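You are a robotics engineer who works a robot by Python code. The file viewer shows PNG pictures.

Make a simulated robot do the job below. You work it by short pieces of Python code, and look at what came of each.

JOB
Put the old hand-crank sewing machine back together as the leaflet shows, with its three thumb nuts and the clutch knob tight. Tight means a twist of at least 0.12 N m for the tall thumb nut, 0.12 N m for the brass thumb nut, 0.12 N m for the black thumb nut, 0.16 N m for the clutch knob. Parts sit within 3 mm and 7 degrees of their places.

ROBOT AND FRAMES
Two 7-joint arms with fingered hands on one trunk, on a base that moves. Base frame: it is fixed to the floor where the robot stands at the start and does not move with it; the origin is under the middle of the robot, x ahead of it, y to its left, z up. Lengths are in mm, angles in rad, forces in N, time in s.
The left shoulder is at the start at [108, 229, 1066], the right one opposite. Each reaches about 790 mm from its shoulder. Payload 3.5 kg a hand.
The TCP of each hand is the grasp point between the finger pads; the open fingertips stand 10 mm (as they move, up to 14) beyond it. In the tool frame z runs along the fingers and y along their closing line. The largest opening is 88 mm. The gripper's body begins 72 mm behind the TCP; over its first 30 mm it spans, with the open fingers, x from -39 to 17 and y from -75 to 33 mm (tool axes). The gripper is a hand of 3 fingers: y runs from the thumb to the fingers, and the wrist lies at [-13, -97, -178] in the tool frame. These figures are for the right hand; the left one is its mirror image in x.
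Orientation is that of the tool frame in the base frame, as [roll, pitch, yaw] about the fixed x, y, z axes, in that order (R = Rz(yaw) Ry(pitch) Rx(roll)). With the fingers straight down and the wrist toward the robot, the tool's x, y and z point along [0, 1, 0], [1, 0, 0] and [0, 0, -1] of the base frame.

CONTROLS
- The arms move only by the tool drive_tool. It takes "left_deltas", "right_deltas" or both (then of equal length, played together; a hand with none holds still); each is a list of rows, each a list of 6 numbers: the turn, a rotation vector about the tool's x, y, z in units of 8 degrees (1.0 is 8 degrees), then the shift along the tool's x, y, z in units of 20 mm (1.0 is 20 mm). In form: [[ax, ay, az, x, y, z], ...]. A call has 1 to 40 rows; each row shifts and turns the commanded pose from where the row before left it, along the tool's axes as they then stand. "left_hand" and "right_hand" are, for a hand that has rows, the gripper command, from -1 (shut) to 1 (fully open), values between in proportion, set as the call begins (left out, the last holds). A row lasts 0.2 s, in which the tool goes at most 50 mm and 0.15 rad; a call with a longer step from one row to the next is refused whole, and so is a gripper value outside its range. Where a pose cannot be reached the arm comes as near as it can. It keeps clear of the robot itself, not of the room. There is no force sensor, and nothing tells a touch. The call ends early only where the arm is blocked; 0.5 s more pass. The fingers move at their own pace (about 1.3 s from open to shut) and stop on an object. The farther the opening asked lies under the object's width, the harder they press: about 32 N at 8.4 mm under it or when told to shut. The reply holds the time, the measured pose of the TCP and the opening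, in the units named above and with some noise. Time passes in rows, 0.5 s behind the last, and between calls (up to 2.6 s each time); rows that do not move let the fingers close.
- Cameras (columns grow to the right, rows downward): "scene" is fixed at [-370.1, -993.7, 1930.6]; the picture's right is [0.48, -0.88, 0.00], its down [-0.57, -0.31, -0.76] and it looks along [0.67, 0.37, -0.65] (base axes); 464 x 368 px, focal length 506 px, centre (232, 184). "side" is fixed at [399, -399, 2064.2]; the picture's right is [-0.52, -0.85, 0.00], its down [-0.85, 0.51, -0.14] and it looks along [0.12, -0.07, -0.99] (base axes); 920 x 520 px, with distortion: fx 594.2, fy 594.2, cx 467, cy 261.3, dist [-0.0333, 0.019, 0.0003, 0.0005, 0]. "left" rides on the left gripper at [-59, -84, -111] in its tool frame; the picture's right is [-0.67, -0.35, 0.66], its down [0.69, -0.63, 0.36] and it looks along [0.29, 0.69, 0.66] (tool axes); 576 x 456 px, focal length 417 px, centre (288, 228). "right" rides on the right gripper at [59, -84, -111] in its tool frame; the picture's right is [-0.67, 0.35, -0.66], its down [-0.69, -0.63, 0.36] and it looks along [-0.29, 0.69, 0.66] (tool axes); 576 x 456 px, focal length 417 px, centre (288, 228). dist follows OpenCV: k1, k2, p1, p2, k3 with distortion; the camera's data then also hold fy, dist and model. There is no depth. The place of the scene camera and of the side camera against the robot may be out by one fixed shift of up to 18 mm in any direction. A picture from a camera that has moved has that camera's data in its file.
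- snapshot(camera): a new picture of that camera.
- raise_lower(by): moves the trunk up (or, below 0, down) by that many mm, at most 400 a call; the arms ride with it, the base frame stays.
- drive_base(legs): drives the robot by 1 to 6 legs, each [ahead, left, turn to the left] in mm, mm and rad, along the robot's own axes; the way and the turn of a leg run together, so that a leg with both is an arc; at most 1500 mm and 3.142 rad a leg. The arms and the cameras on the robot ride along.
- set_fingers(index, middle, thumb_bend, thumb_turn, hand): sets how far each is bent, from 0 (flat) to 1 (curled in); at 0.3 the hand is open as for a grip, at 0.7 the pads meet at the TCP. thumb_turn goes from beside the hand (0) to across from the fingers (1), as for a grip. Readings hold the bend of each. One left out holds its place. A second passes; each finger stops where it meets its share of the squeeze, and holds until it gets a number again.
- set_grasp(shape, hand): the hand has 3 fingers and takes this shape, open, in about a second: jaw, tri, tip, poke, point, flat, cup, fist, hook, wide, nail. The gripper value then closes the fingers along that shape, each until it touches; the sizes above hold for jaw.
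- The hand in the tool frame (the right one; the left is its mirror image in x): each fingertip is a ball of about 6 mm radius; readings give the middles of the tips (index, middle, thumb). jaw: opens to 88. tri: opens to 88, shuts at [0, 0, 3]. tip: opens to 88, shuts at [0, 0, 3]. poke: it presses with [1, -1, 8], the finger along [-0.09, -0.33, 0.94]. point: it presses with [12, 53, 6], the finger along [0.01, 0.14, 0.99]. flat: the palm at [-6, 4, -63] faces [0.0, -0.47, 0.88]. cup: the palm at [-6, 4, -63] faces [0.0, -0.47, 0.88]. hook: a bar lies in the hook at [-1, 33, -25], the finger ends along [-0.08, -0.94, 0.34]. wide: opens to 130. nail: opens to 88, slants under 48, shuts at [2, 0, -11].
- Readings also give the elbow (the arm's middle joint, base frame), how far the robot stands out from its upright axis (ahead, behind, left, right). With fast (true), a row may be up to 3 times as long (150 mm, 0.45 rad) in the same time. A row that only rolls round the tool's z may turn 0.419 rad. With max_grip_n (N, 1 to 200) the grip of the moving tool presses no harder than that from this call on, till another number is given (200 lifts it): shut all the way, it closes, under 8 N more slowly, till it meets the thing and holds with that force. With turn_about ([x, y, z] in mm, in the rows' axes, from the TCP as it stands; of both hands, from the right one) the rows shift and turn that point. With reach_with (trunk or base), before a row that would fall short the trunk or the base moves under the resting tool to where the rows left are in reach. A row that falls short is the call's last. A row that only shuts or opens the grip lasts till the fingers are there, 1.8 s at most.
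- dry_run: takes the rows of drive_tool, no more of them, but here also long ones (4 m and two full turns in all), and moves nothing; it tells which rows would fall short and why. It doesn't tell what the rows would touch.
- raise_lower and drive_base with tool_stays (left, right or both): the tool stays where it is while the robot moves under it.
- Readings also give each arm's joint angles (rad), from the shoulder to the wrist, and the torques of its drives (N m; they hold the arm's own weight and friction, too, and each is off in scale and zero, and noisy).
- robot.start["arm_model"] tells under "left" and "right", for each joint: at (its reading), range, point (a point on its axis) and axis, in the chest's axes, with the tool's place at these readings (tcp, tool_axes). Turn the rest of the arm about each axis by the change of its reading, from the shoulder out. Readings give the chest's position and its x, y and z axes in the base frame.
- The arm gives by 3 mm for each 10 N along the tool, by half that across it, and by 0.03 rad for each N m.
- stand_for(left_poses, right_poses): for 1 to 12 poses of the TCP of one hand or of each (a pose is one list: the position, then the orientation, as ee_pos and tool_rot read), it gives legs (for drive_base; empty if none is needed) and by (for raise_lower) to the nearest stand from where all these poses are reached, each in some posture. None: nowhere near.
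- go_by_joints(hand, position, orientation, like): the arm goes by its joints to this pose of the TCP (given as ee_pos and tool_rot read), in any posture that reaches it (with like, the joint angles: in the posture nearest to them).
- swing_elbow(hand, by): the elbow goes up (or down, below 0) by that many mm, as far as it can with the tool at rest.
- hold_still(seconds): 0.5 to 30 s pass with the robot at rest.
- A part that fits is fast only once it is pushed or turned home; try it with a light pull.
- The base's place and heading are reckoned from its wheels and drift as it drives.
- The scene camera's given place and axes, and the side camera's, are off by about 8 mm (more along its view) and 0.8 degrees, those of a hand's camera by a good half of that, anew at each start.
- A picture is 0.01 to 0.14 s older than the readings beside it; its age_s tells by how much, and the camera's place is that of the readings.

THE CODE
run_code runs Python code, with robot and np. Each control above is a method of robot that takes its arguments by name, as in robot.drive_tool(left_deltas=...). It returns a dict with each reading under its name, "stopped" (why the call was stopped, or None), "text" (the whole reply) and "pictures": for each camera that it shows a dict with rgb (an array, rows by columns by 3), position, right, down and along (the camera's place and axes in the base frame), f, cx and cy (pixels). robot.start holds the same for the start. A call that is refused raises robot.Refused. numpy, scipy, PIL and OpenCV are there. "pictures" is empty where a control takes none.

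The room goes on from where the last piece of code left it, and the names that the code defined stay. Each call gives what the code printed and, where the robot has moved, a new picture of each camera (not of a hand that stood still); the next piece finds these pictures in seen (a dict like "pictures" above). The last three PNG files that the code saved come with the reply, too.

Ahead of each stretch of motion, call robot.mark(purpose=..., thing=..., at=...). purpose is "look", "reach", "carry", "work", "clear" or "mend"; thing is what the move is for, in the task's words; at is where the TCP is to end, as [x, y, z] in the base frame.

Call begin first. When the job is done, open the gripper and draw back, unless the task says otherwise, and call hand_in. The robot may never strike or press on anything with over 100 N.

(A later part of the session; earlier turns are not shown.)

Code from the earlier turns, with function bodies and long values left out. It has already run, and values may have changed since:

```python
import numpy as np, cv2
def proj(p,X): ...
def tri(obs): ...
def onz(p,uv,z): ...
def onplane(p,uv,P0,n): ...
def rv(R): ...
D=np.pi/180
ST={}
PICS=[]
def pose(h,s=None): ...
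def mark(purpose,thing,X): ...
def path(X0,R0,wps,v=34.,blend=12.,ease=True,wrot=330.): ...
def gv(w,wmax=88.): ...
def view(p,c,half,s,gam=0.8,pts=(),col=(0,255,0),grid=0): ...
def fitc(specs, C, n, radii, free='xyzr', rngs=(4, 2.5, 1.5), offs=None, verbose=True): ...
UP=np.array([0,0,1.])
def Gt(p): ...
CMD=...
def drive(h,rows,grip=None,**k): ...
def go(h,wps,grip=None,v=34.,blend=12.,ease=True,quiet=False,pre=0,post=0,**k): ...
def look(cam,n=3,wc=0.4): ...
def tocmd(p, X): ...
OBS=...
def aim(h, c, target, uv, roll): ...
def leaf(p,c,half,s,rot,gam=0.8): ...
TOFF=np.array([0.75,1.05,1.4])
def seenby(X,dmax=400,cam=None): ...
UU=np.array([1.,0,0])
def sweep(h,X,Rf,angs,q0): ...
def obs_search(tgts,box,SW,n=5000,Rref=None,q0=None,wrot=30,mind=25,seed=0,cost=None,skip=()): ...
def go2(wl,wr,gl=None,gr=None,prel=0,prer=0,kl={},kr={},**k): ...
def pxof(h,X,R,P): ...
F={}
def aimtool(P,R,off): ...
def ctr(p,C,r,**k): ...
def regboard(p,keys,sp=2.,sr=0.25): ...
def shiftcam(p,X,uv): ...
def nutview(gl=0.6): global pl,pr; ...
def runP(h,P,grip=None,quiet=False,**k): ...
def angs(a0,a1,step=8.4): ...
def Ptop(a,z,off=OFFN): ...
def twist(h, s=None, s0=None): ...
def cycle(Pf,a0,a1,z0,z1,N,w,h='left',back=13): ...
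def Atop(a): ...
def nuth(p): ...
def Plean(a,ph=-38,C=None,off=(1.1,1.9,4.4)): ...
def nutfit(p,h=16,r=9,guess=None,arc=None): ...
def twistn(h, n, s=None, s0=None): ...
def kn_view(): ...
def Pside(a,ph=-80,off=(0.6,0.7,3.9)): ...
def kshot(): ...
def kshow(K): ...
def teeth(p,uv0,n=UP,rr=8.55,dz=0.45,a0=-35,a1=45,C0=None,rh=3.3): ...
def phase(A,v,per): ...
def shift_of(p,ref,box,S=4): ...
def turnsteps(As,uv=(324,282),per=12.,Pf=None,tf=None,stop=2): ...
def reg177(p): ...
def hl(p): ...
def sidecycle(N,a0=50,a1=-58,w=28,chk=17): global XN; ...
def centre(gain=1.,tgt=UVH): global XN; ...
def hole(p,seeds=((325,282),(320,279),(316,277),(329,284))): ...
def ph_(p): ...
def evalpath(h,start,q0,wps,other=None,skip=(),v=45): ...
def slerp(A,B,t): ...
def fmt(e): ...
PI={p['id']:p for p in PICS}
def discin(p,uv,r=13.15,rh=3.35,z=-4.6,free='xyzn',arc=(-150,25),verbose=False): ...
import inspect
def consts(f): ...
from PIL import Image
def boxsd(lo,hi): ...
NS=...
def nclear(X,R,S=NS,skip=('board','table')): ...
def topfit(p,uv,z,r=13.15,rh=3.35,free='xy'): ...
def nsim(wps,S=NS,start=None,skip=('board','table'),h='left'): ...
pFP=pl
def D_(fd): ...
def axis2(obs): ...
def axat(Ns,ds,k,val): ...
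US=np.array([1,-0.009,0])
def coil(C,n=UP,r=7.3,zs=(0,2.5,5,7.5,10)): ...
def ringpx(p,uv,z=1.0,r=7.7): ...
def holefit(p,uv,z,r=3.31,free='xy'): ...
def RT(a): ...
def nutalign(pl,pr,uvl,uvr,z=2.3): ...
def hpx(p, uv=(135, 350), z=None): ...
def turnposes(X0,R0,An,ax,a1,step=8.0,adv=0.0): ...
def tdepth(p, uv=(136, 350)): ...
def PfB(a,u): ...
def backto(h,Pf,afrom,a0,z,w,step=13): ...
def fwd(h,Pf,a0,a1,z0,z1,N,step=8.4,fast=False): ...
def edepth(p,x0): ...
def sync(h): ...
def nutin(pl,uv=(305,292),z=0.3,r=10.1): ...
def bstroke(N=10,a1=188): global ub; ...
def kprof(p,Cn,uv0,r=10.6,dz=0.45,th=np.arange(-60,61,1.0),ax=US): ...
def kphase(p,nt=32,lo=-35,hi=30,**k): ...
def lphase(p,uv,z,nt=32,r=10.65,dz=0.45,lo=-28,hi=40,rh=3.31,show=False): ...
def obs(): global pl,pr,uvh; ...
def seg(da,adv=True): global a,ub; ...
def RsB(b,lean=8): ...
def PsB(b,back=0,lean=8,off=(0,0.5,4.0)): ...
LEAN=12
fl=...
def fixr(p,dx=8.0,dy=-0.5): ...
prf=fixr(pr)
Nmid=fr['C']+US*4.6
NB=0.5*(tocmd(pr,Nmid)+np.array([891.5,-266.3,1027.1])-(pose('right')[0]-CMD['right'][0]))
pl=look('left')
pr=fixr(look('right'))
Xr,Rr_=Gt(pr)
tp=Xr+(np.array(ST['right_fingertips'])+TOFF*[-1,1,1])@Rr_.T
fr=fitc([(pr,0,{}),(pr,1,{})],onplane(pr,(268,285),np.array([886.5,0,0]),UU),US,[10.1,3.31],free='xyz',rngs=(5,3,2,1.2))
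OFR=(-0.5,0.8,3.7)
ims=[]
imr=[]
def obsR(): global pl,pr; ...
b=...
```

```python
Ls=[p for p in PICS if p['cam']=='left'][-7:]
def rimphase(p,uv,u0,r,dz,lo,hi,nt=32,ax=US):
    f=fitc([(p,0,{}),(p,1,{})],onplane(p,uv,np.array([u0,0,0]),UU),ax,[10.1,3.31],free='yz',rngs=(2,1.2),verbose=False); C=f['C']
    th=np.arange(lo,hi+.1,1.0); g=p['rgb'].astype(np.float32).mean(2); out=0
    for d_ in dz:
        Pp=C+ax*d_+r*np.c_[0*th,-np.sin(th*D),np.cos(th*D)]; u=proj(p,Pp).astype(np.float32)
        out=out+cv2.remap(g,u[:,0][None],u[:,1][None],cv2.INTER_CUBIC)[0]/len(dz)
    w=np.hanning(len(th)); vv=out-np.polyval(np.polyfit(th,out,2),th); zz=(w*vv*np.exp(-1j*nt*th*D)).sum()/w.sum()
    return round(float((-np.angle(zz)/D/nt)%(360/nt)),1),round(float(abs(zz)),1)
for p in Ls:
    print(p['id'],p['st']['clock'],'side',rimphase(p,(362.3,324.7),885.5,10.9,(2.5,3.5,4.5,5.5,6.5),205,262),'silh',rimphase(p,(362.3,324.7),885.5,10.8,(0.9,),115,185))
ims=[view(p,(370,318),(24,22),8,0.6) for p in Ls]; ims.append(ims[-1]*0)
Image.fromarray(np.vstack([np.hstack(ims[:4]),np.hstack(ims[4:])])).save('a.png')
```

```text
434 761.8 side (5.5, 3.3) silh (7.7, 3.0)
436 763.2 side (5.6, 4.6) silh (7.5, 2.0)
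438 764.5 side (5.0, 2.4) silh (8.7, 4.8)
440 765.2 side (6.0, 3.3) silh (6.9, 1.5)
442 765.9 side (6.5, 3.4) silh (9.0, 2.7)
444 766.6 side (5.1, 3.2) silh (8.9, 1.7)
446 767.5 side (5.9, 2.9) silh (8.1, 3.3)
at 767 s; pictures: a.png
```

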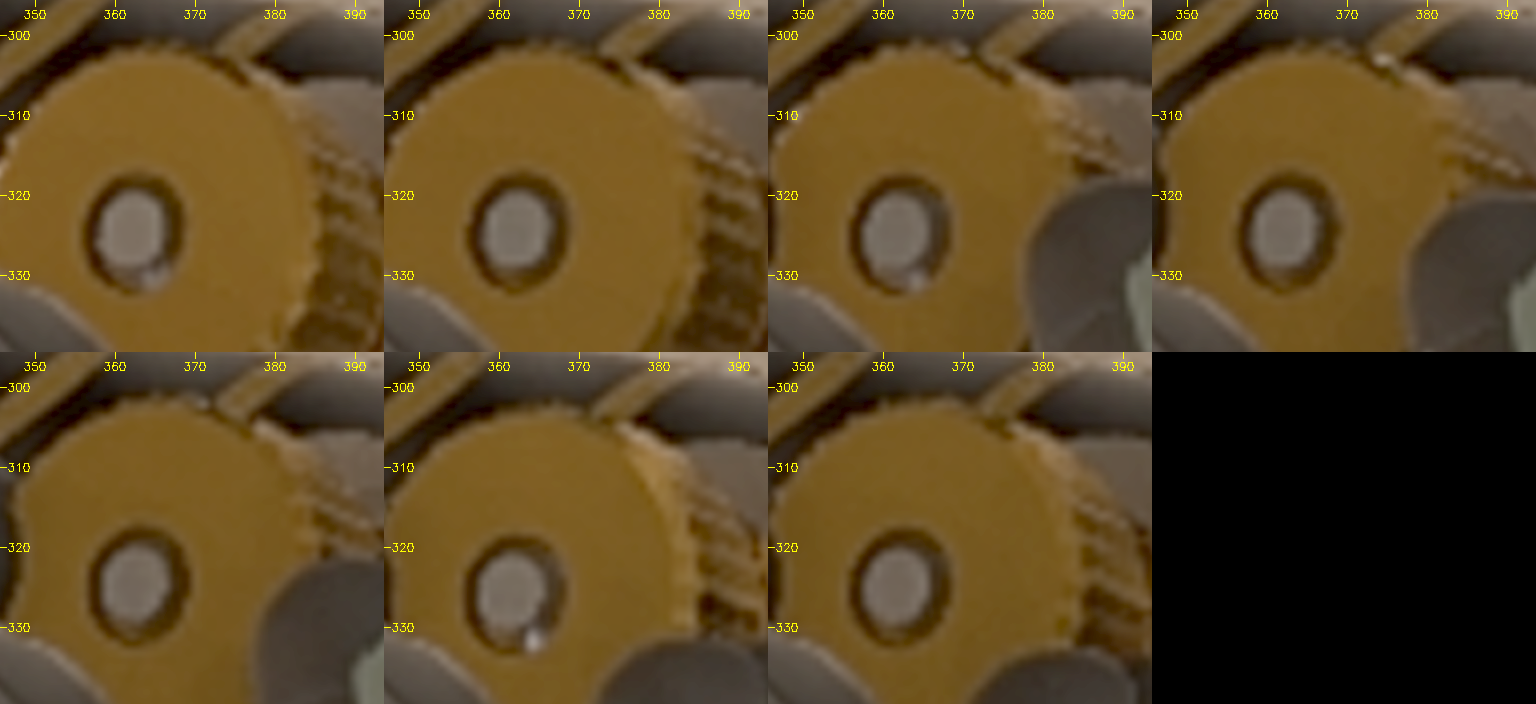

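```python
drive('right',[[0]*6],grip=gv(30)); print(sync('right'))
b=0.0; OFR=(-0.5,0.6,3.0)
runP('right',[PsB(5.5,0,LEAN,off=OFR),PsB(b,0,LEAN,off=OFR)],quiet=True)
ims=[];imr=[]
drive('right',[[0]*6],grip=-1,max_grip_n=34); drive('right',[[0]*6])
obsR()
for i in range(3):
    b+=4.5; runP('right',[PsB(b,0,LEAN,off=OFR)],quiet=True); obsR()
    print('   side',rimphase(pl,(362.3,324.7),885.5,10.9,(2.5,3.5,4.5,5.5,6.5),205,255),'silh',rimphase(pl,(362.3,324.7),885.5,10.8,(0.9,),125,195))
    if abs((pose('right')[0]-CMD['right'][0])[2])>3: break
Image.fromarray(np.vstack([np.hstack(ims),np.hstack(imr)])).save('a.png')
```

```text
(array([-0.5, -0. ,  0.3]), array([ 0., -0., -0.]))
b 0.0 w 11.0 [[0.2, 12.9, 4.0], [-7.0, -3.0, -46.2], [0.1, -13.4, 2.1]] rd [-0.6  0.5 -0.1] [ 0.2 -0.1  0. ] [0.06, 0.52, 0.02]
b 4.5 w 11.0 [[-0.2, 14.4, 4.1], [-7.5, -1.8, -48.5], [0.1, -13.4, 2.1]] rd [-0.5  0.4 -0.2] [-0.3 -0.1 -0.1] [-0.03, 0.72, 0.03]
   side (6.1, 3.8) silh (5.5, 0.3)
b 9.0 w 11.4 [[-0.2, 14.4, 4.1], [-7.5, -1.8, -48.5], [-0.9, -12.4, 2.0]] rd [-0.  -1.1  1.1] [-0.3  0.2 -0.2] [0.33, -0.04, 0.16]
   side (6.9, 4.2) silh (9.1, 4.6)
b 13.5 w 11.5 [[-0.2, 14.4, 4.1], [-7.5, -1.8, -48.5], [0.1, -12.2, 1.6]] rd [-0.6 -1.3  1.4] [-0.1 -0.1 -0.1] [0.3, 0.23, 0.11]
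   side (5.5, 3.5) silh (8.6, 4.2)
at 774 s; pictures: scene, side, a.png
```

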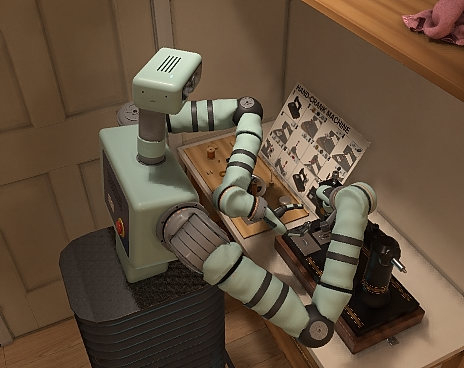

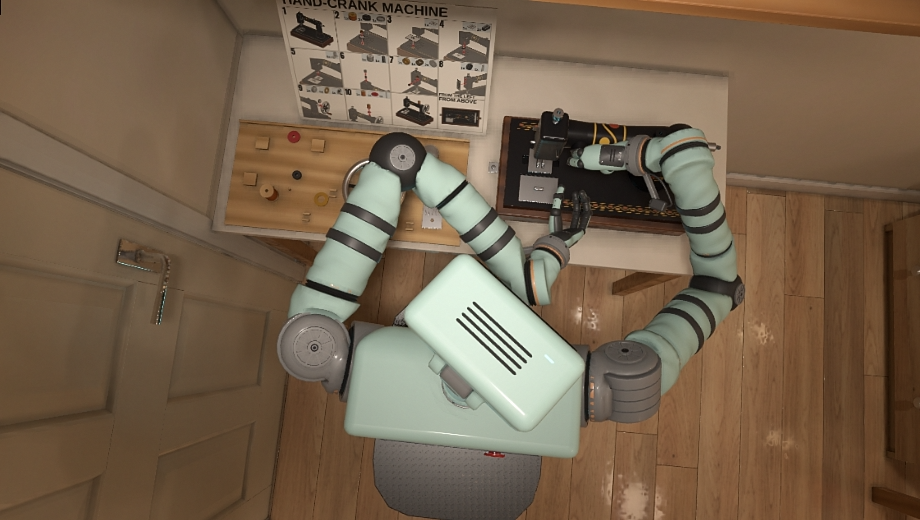

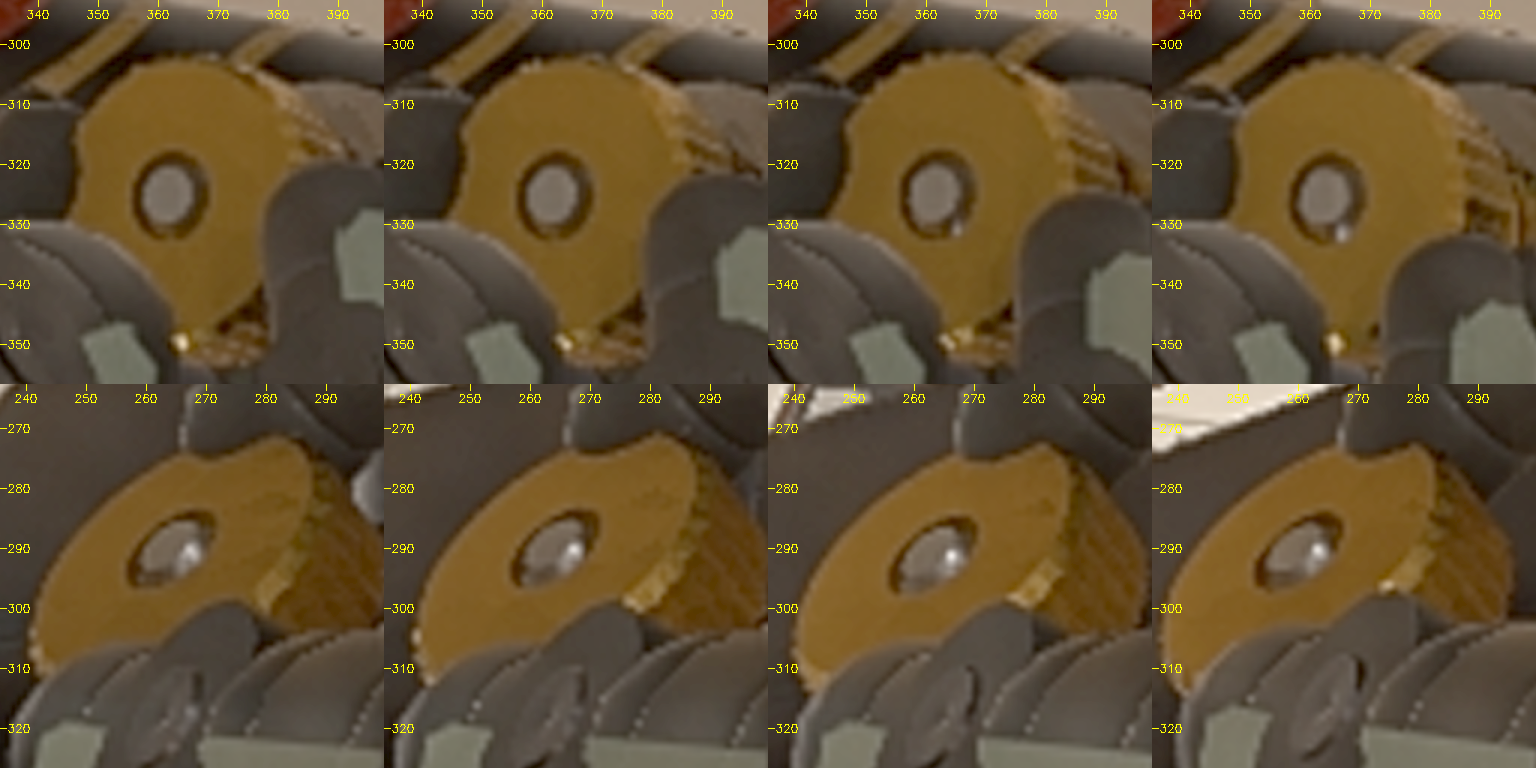

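```python
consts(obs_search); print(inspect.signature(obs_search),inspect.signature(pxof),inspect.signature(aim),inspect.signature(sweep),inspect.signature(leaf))
P_={p['id']:p for p in PICS}
p=P_[319]; Image.fromarray(view(p,(450,320),(126,136),4,0.7)).save('a.png')
best=seenby(np.array([1070,-40,870.]),dmax=420); print(best)
print(seenby(np.array([944,-180,1034.5]),dmax=260))
```

```text
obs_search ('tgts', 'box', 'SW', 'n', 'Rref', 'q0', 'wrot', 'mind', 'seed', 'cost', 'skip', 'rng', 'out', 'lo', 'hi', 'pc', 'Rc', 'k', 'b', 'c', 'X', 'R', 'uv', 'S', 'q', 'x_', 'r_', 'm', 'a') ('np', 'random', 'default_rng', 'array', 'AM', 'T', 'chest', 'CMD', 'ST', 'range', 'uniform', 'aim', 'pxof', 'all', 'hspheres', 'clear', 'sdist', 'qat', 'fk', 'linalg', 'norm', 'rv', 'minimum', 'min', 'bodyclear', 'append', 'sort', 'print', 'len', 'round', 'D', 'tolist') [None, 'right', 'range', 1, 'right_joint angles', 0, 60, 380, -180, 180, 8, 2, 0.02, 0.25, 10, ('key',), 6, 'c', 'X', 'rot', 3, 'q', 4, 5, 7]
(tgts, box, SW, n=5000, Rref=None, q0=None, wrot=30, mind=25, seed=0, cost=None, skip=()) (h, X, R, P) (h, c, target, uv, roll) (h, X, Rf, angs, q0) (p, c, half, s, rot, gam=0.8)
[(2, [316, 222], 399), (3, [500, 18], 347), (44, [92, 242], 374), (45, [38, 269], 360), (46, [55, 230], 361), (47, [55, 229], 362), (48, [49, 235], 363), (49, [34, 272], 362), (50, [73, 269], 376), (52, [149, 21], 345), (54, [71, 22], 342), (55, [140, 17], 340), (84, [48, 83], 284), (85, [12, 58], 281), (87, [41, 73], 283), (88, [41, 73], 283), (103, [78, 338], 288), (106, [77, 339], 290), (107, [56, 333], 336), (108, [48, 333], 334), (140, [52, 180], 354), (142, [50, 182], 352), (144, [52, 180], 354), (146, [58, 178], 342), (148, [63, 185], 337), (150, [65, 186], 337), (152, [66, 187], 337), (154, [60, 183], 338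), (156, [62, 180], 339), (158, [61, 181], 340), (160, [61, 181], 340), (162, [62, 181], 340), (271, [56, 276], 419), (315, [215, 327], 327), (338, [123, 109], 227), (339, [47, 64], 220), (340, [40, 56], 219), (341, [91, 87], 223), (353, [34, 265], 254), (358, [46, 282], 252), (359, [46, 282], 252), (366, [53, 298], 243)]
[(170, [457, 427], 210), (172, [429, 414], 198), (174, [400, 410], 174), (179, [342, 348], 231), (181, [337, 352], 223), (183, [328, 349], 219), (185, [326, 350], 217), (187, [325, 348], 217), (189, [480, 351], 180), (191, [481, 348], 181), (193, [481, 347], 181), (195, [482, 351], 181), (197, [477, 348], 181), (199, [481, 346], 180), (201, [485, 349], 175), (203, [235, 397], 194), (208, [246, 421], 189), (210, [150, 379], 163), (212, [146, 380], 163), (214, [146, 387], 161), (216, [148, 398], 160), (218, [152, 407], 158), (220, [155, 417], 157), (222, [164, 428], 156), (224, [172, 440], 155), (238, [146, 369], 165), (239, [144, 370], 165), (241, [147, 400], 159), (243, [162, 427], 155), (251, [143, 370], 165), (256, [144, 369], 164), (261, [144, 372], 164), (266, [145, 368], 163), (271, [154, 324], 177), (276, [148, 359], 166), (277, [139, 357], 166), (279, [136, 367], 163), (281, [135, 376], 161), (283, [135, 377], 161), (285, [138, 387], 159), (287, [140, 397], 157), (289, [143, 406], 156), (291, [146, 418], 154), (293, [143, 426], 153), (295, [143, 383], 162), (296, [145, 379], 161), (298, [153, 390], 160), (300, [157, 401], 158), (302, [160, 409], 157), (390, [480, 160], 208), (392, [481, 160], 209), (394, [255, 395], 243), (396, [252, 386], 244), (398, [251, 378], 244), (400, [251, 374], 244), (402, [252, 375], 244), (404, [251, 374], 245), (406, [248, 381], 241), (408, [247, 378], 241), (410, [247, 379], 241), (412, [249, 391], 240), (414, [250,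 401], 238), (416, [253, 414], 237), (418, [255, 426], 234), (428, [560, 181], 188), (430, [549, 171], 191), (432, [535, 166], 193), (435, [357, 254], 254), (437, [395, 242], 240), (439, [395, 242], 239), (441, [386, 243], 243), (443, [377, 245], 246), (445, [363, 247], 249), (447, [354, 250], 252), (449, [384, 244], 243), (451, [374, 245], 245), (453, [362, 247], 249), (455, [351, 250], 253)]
at 774 s; pictures: a.png
```

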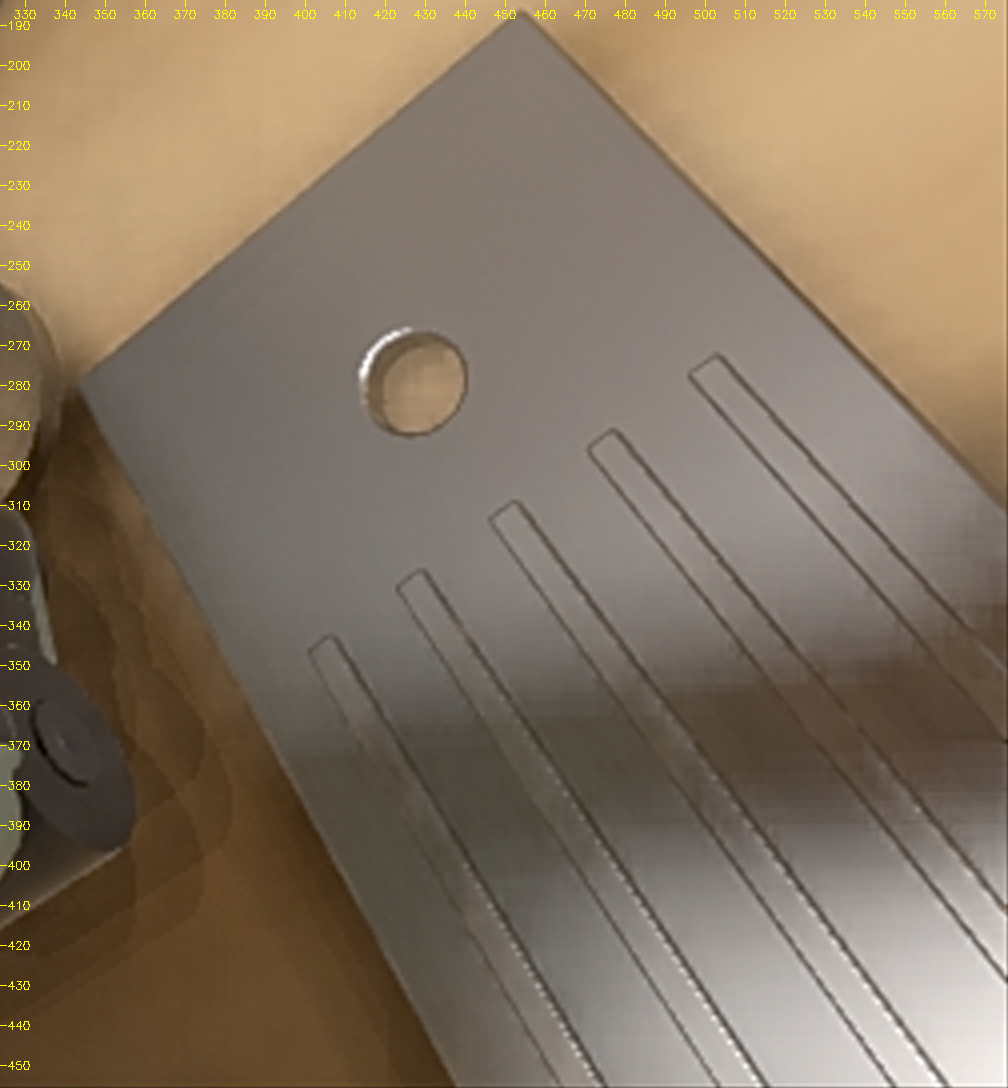

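```python
z=791.5
for p,uvs in ((pFP,[(305,153.5),(412.3,209)]),(P_[319],[(427.3,279.3)]),(P_[318],[(481,321.5)])):
    for uv in uvs:
        f=fitc([(p,0,{})],onz(p,uv,z),UP,[4.0],free='xyr',rngs=(2.5,1.5))
print([onz(pFP,uv,z) for uv in [(310,108),(492,174),(414,285),(263,177)]])
print('ribs',[onz(pFP,uv,z) for uv in [(411,163),(366,231),(338,129),(309,192)]])
ims=[view(P_[189],(470,330),(100,110),4,0.6),view(P_[390],(440,110),(100,110),4,0.6) if False else view(P_[199],(470,330),(100,110),4,0.6)]
Image.fromarray(np.hstack(ims)).save('a.png')
i386=[p for p in PICS if p['cam']=='left' and abs(p['st']['clock']-657.8)<0.3][0]
Image.fromarray(np.hstack([view(i386,(470,100),(90,70),6,0.8),view(P_[338],(60,50),(60,70),6,0.8)])).save('b.png')
```

```text
C [881.8    4.83 791.5 ] n  r [3.46] o  N [72] med 0.1
C [812.25   3.47 791.5 ] n  r [3.49] o  N [70] med 0.14
C [882.31   4.34 791.5 ] n  r [3.49] o  N [68] med 0.13
C [882.25   4.32 791.5 ] n  r [3.76] o  N [62] med 0.14
[array([898.93, -16.06, 791.5 ]), array([794.93, -18.37, 791.5 ]), array([794.18,  24.7 , 791.5 ]), array([900.1 ,  26.01, 791.5 ])]
ribs [array([824.69, -11.24, 791.5 ]), array([823.67,  19.01, 791.5 ]), array([871.26, -12.  , 791.5 ]), array([863.48,  19.01, 791.5 ])]
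at 774 s; pictures: a.png, b.png
```

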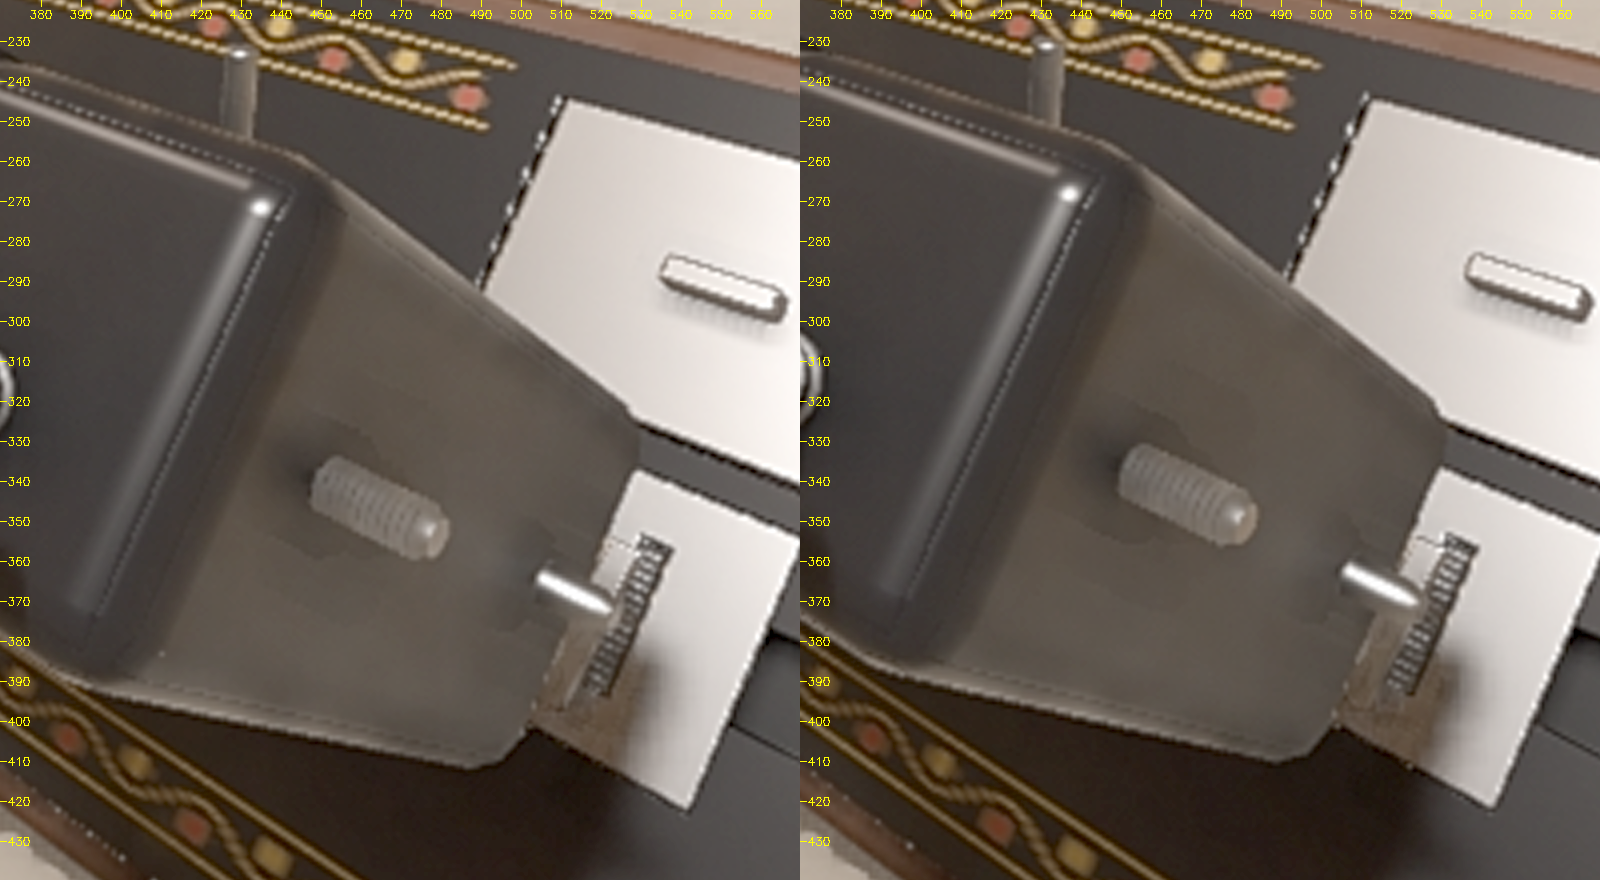

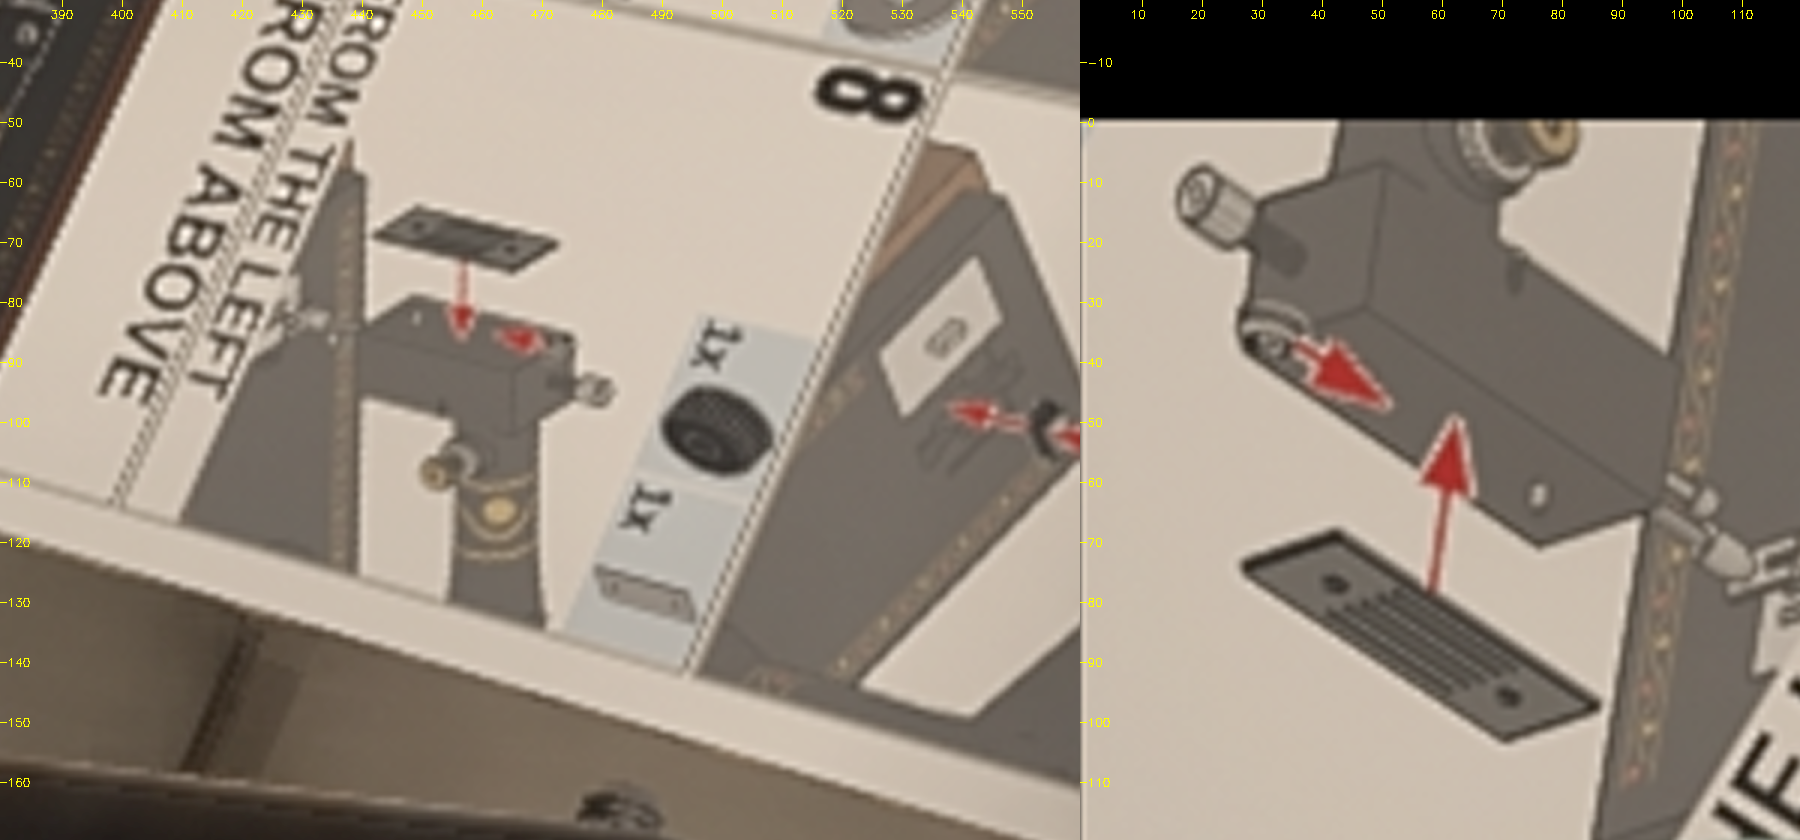

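```python
import inspect, time
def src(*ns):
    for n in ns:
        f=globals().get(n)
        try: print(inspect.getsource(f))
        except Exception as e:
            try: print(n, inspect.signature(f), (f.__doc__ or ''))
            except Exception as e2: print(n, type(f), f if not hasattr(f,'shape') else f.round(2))
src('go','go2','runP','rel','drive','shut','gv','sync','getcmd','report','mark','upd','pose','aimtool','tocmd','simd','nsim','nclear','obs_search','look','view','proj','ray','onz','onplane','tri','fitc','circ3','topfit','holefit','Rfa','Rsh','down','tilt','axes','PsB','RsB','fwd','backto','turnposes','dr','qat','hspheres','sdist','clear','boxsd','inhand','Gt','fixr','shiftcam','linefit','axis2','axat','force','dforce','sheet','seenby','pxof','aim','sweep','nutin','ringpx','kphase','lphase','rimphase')
print(CMD)
print(OBS)
print(F)
print(TOFF, OFR)
```

```text
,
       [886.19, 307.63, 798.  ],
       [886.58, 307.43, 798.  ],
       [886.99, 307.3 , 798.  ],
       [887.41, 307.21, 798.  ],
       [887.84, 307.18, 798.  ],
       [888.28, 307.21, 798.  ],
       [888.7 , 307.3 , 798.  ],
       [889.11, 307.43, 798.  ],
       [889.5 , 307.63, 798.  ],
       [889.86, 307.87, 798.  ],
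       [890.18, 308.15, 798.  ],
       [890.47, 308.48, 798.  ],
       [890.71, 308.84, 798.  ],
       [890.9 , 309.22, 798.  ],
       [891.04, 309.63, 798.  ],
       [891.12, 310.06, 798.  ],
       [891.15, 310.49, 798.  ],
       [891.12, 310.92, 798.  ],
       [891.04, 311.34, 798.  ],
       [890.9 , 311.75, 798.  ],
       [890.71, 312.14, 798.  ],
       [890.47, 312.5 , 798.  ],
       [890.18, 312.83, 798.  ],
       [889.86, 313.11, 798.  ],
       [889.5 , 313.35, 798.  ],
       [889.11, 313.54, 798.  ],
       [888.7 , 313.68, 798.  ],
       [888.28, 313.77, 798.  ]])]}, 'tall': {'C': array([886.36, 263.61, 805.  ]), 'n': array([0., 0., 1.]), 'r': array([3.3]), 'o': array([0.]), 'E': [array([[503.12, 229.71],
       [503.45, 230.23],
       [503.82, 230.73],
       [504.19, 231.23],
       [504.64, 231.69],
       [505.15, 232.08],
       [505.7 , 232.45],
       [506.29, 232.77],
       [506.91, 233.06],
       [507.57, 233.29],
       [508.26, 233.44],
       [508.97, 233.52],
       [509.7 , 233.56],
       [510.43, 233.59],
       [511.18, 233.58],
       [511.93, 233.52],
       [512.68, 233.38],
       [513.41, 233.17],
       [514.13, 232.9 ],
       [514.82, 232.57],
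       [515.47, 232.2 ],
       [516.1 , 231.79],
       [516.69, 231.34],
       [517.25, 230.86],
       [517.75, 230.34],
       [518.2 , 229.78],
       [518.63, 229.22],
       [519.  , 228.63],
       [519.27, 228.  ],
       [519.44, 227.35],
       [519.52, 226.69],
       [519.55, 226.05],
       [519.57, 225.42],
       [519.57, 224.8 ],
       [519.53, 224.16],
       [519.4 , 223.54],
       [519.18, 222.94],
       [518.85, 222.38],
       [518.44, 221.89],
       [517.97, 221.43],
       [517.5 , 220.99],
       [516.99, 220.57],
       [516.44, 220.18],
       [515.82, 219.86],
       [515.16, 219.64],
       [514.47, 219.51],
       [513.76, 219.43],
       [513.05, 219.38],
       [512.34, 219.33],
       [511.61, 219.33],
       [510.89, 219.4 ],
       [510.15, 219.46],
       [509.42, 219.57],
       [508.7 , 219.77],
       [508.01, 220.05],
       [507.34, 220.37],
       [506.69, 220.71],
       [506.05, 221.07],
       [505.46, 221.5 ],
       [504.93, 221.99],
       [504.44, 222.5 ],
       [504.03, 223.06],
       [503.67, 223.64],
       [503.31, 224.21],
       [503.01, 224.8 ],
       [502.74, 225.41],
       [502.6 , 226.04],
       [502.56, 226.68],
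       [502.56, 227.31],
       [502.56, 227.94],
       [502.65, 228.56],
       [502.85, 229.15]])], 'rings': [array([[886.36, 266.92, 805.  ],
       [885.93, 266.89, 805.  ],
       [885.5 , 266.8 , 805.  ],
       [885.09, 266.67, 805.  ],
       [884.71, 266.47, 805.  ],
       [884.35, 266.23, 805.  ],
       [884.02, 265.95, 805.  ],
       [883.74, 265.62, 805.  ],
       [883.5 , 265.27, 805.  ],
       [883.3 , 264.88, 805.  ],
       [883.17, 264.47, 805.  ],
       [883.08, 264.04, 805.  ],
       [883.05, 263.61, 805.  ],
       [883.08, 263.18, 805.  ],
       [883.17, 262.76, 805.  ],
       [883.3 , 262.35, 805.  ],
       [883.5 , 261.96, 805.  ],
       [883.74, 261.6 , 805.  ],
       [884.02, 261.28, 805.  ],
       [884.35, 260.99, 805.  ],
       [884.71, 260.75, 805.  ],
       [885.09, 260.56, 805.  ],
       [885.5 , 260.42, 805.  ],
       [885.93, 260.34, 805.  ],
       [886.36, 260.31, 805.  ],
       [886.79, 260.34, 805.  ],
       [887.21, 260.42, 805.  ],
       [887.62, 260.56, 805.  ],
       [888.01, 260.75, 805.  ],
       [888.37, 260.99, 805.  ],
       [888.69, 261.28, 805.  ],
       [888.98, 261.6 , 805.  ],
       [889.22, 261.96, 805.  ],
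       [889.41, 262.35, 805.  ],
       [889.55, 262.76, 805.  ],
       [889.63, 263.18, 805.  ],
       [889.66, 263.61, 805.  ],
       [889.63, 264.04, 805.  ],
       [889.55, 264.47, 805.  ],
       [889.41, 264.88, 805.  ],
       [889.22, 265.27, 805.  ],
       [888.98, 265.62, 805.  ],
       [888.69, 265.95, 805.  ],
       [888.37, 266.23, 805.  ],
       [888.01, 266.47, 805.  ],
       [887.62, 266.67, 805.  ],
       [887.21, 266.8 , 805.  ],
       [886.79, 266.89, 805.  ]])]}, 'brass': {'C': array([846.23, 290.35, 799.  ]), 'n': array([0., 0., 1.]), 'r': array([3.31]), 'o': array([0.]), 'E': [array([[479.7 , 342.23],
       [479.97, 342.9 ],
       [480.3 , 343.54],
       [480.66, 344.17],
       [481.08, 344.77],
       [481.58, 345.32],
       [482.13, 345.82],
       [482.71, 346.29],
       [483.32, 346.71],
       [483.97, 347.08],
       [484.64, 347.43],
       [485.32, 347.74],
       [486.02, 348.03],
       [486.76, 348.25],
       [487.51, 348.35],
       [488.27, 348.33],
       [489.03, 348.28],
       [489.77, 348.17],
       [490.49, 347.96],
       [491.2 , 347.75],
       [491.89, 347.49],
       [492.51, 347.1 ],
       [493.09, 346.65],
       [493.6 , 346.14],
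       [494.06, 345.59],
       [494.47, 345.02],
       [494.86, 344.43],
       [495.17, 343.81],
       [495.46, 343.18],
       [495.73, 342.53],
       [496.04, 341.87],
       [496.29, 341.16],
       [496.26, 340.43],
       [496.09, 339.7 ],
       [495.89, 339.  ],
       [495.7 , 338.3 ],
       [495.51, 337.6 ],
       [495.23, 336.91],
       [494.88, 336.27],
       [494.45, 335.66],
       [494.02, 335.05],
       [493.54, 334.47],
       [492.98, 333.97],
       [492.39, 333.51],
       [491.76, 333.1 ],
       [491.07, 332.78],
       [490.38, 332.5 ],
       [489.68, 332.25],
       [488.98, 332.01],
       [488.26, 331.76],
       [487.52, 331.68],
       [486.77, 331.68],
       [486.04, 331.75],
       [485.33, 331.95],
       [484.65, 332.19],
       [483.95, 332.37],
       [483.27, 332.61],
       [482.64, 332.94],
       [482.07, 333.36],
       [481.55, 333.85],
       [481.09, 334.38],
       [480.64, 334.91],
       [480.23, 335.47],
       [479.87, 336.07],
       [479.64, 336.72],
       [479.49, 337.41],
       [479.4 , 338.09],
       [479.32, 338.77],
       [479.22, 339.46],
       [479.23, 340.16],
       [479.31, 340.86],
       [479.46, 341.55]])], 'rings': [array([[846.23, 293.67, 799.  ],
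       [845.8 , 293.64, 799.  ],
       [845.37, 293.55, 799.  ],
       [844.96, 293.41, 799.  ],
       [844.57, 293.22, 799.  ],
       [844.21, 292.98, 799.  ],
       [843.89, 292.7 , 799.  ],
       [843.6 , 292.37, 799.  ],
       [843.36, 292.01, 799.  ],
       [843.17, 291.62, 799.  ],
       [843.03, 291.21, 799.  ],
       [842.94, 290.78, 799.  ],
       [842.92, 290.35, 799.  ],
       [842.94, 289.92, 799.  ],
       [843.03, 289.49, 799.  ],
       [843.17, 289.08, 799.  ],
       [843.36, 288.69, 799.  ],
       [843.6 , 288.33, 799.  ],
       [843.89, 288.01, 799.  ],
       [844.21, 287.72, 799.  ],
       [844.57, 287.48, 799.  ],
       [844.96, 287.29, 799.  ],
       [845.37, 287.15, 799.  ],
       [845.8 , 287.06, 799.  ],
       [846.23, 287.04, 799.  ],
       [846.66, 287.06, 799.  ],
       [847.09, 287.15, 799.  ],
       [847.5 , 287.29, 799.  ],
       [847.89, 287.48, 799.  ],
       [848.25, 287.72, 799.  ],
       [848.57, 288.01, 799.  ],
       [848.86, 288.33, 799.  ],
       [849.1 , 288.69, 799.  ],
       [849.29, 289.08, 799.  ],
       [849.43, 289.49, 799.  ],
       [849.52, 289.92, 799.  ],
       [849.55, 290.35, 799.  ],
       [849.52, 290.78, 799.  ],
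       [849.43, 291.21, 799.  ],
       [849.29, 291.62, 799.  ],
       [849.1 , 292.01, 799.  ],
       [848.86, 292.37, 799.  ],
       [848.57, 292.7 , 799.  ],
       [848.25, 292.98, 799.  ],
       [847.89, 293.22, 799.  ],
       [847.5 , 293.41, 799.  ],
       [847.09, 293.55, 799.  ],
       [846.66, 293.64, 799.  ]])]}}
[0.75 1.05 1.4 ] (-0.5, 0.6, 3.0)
at 774 s; pictures: none, as the robot has not moved
```

```python
np.set_printoptions(precision=2,suppress=True,linewidth=160)
print(CMD)
for k,v in OBS.items(): print(k,v)
print(NS)
print(list(ST.keys()) if hasattr(ST,'keys') else ST)
print(len(PICS), max(PI.keys()) if hasattr(PI,'keys') else len(PI))
print(seen.keys())
```

```text
{'left': (array([ 835., -258., 1022.]), array([[-0.01, -0.01,  1.  ],
       [-0.64, -0.77, -0.01],
       [ 0.77, -0.64, -0.  ]])), 'right': (array([ 889.11, -268.53, 1028.73]), array([[-0.98,  0.  ,  0.21],
       [ 0.05,  0.97,  0.23],
       [-0.2 ,  0.23, -0.95]]))}
table <function <lambda> at 0x7f7464b46200>
base <function <lambda> at 0x7f7464b46f20>
bed <function <lambda> at 0x7f7464b46e80>
head <function <lambda> at 0x7f7464ae8900>
arm <function <lambda> at 0x7f7464ae9f80>
pillar <function <lambda> at 0x7f7464aea0c0>
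tstud <function <lambda> at 0x7f7464aea520>
shaft <function <lambda> at 0x7f7464ae8720>
shelf <function <lambda> at 0x7f7464aea5c0>
door <function <lambda> at 0x7f7464ae9760>
handle <function <lambda> at 0x7f7464aea340>
back <function <lambda> at 0x7f7464aea660>
leaflet <function <lambda> at 0x7f7464aea3e0>
wheel <function <lambda> at 0x7f7464af7240>
crank <function <lambda> at 0x7f7464af40e0>
pin <function <lambda> at 0x7f7464adb2e0>
spool <function <lambda> at 0x7f7464af5e40>
board <function <lambda> at 0x7f7464af6ac0>
rail <function <lambda> at 0x7f7464af67a0>
stand <function <lambda> at 0x7f7464af5260>
black <function <lambda> at 0x7f7464af74c0>
brass <function <lambda> at 0x7f7464af62a0>
knob <function <lambda> at 0x7f7464af6f20>
tspring <function <lambda> at 0x7f7464af7100>
pbar <function <lambda> at 0x7f7464af63e0>
nbar <function <lambda> at 0x7f7464af6d40>
fpin <function <lambda> at 0x7f7464af6fc0>
topnut <function <lambda> at 0x7f74649972e0>
fplate <function boxsd.<locals>.<lambda> at 0x7f746464ca40>
[[  -1.    19.5   -9.5    6. ]
 [  -2.    27.   -21.     8.5]
 [  -3.    32.   -31.     8. ]
 [  -4.    36.   -42.     9.5]
 [  -5.    33.   -60.    10. ]
 [  -6.    30.   -80.    13. ]
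 [  -1.   -18.   -10.     6. ]
 [  -1.   -27.   -16.     7. ]
 [  -1.   -37.   -22.     9.5]
 [   0.   -40.   -38.    10. ]
 [   0.   -40.   -52.    12. ]
 [   0.   -35.   -80.    19. ]
 [   7.    -2.5  -40.     6. ]
 [   8.    12.   -30.     8. ]
 [   9.    33.   -40.     9. ]
 [  10.    30.   -65.    11. ]
 [ -59.   -84.  -111.    22. ]]
['stopped', 'text', 'clock', 'left_ee_pos', 'left_tool_rot', 'left_width', 'left_shape', 'left_bend', 'left_fingertips', 'left_joint angles', 'left_joint torques', 'left_elbow', 'right_ee_pos', 'right_tool_rot', 'right_width', 'right_shape', 'right_bend', 'right_fingertips', 'right_joint angles', 'right_joint torques', 'right_elbow', 'trunk travel left (down, up)', 'robot x, y, heading', 'stands out', 'chest position', 'chest axes', 'arm_model', "left joints allow a turn about the tool's z of", "right joints allow a turn about the tool's z of", 'left hand out of reach, approached as far as the arm can']
456 309
dict_keys(['scene', 'right', 'left', 'side'])
at 774 s; pictures: none, as the robot has not moved
```

```python
from PIL import Image
def save(im,name): Image.fromarray(im).save(name)
ps=look('scene');pd=look('side');pl=look('left');pr=look('right')
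print(ps['id'],pd['id'],pl['id'],pr['id'])
save(cv2.resize(ps['rgb'],None,fx=2.5,fy=2.5,interpolation=cv2.INTER_CUBIC),'a.png')
save(cv2.resize(pd['rgb'],None,fx=2,fy=2,interpolation=cv2.INTER_CUBIC),'b.png')
save(np.hstack([pl['rgb'],pr['rgb']]),'c.png')
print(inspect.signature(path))
```

```text
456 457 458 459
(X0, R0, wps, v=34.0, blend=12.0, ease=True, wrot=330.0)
at 774 s; pictures: a.png, b.png, c.png
```

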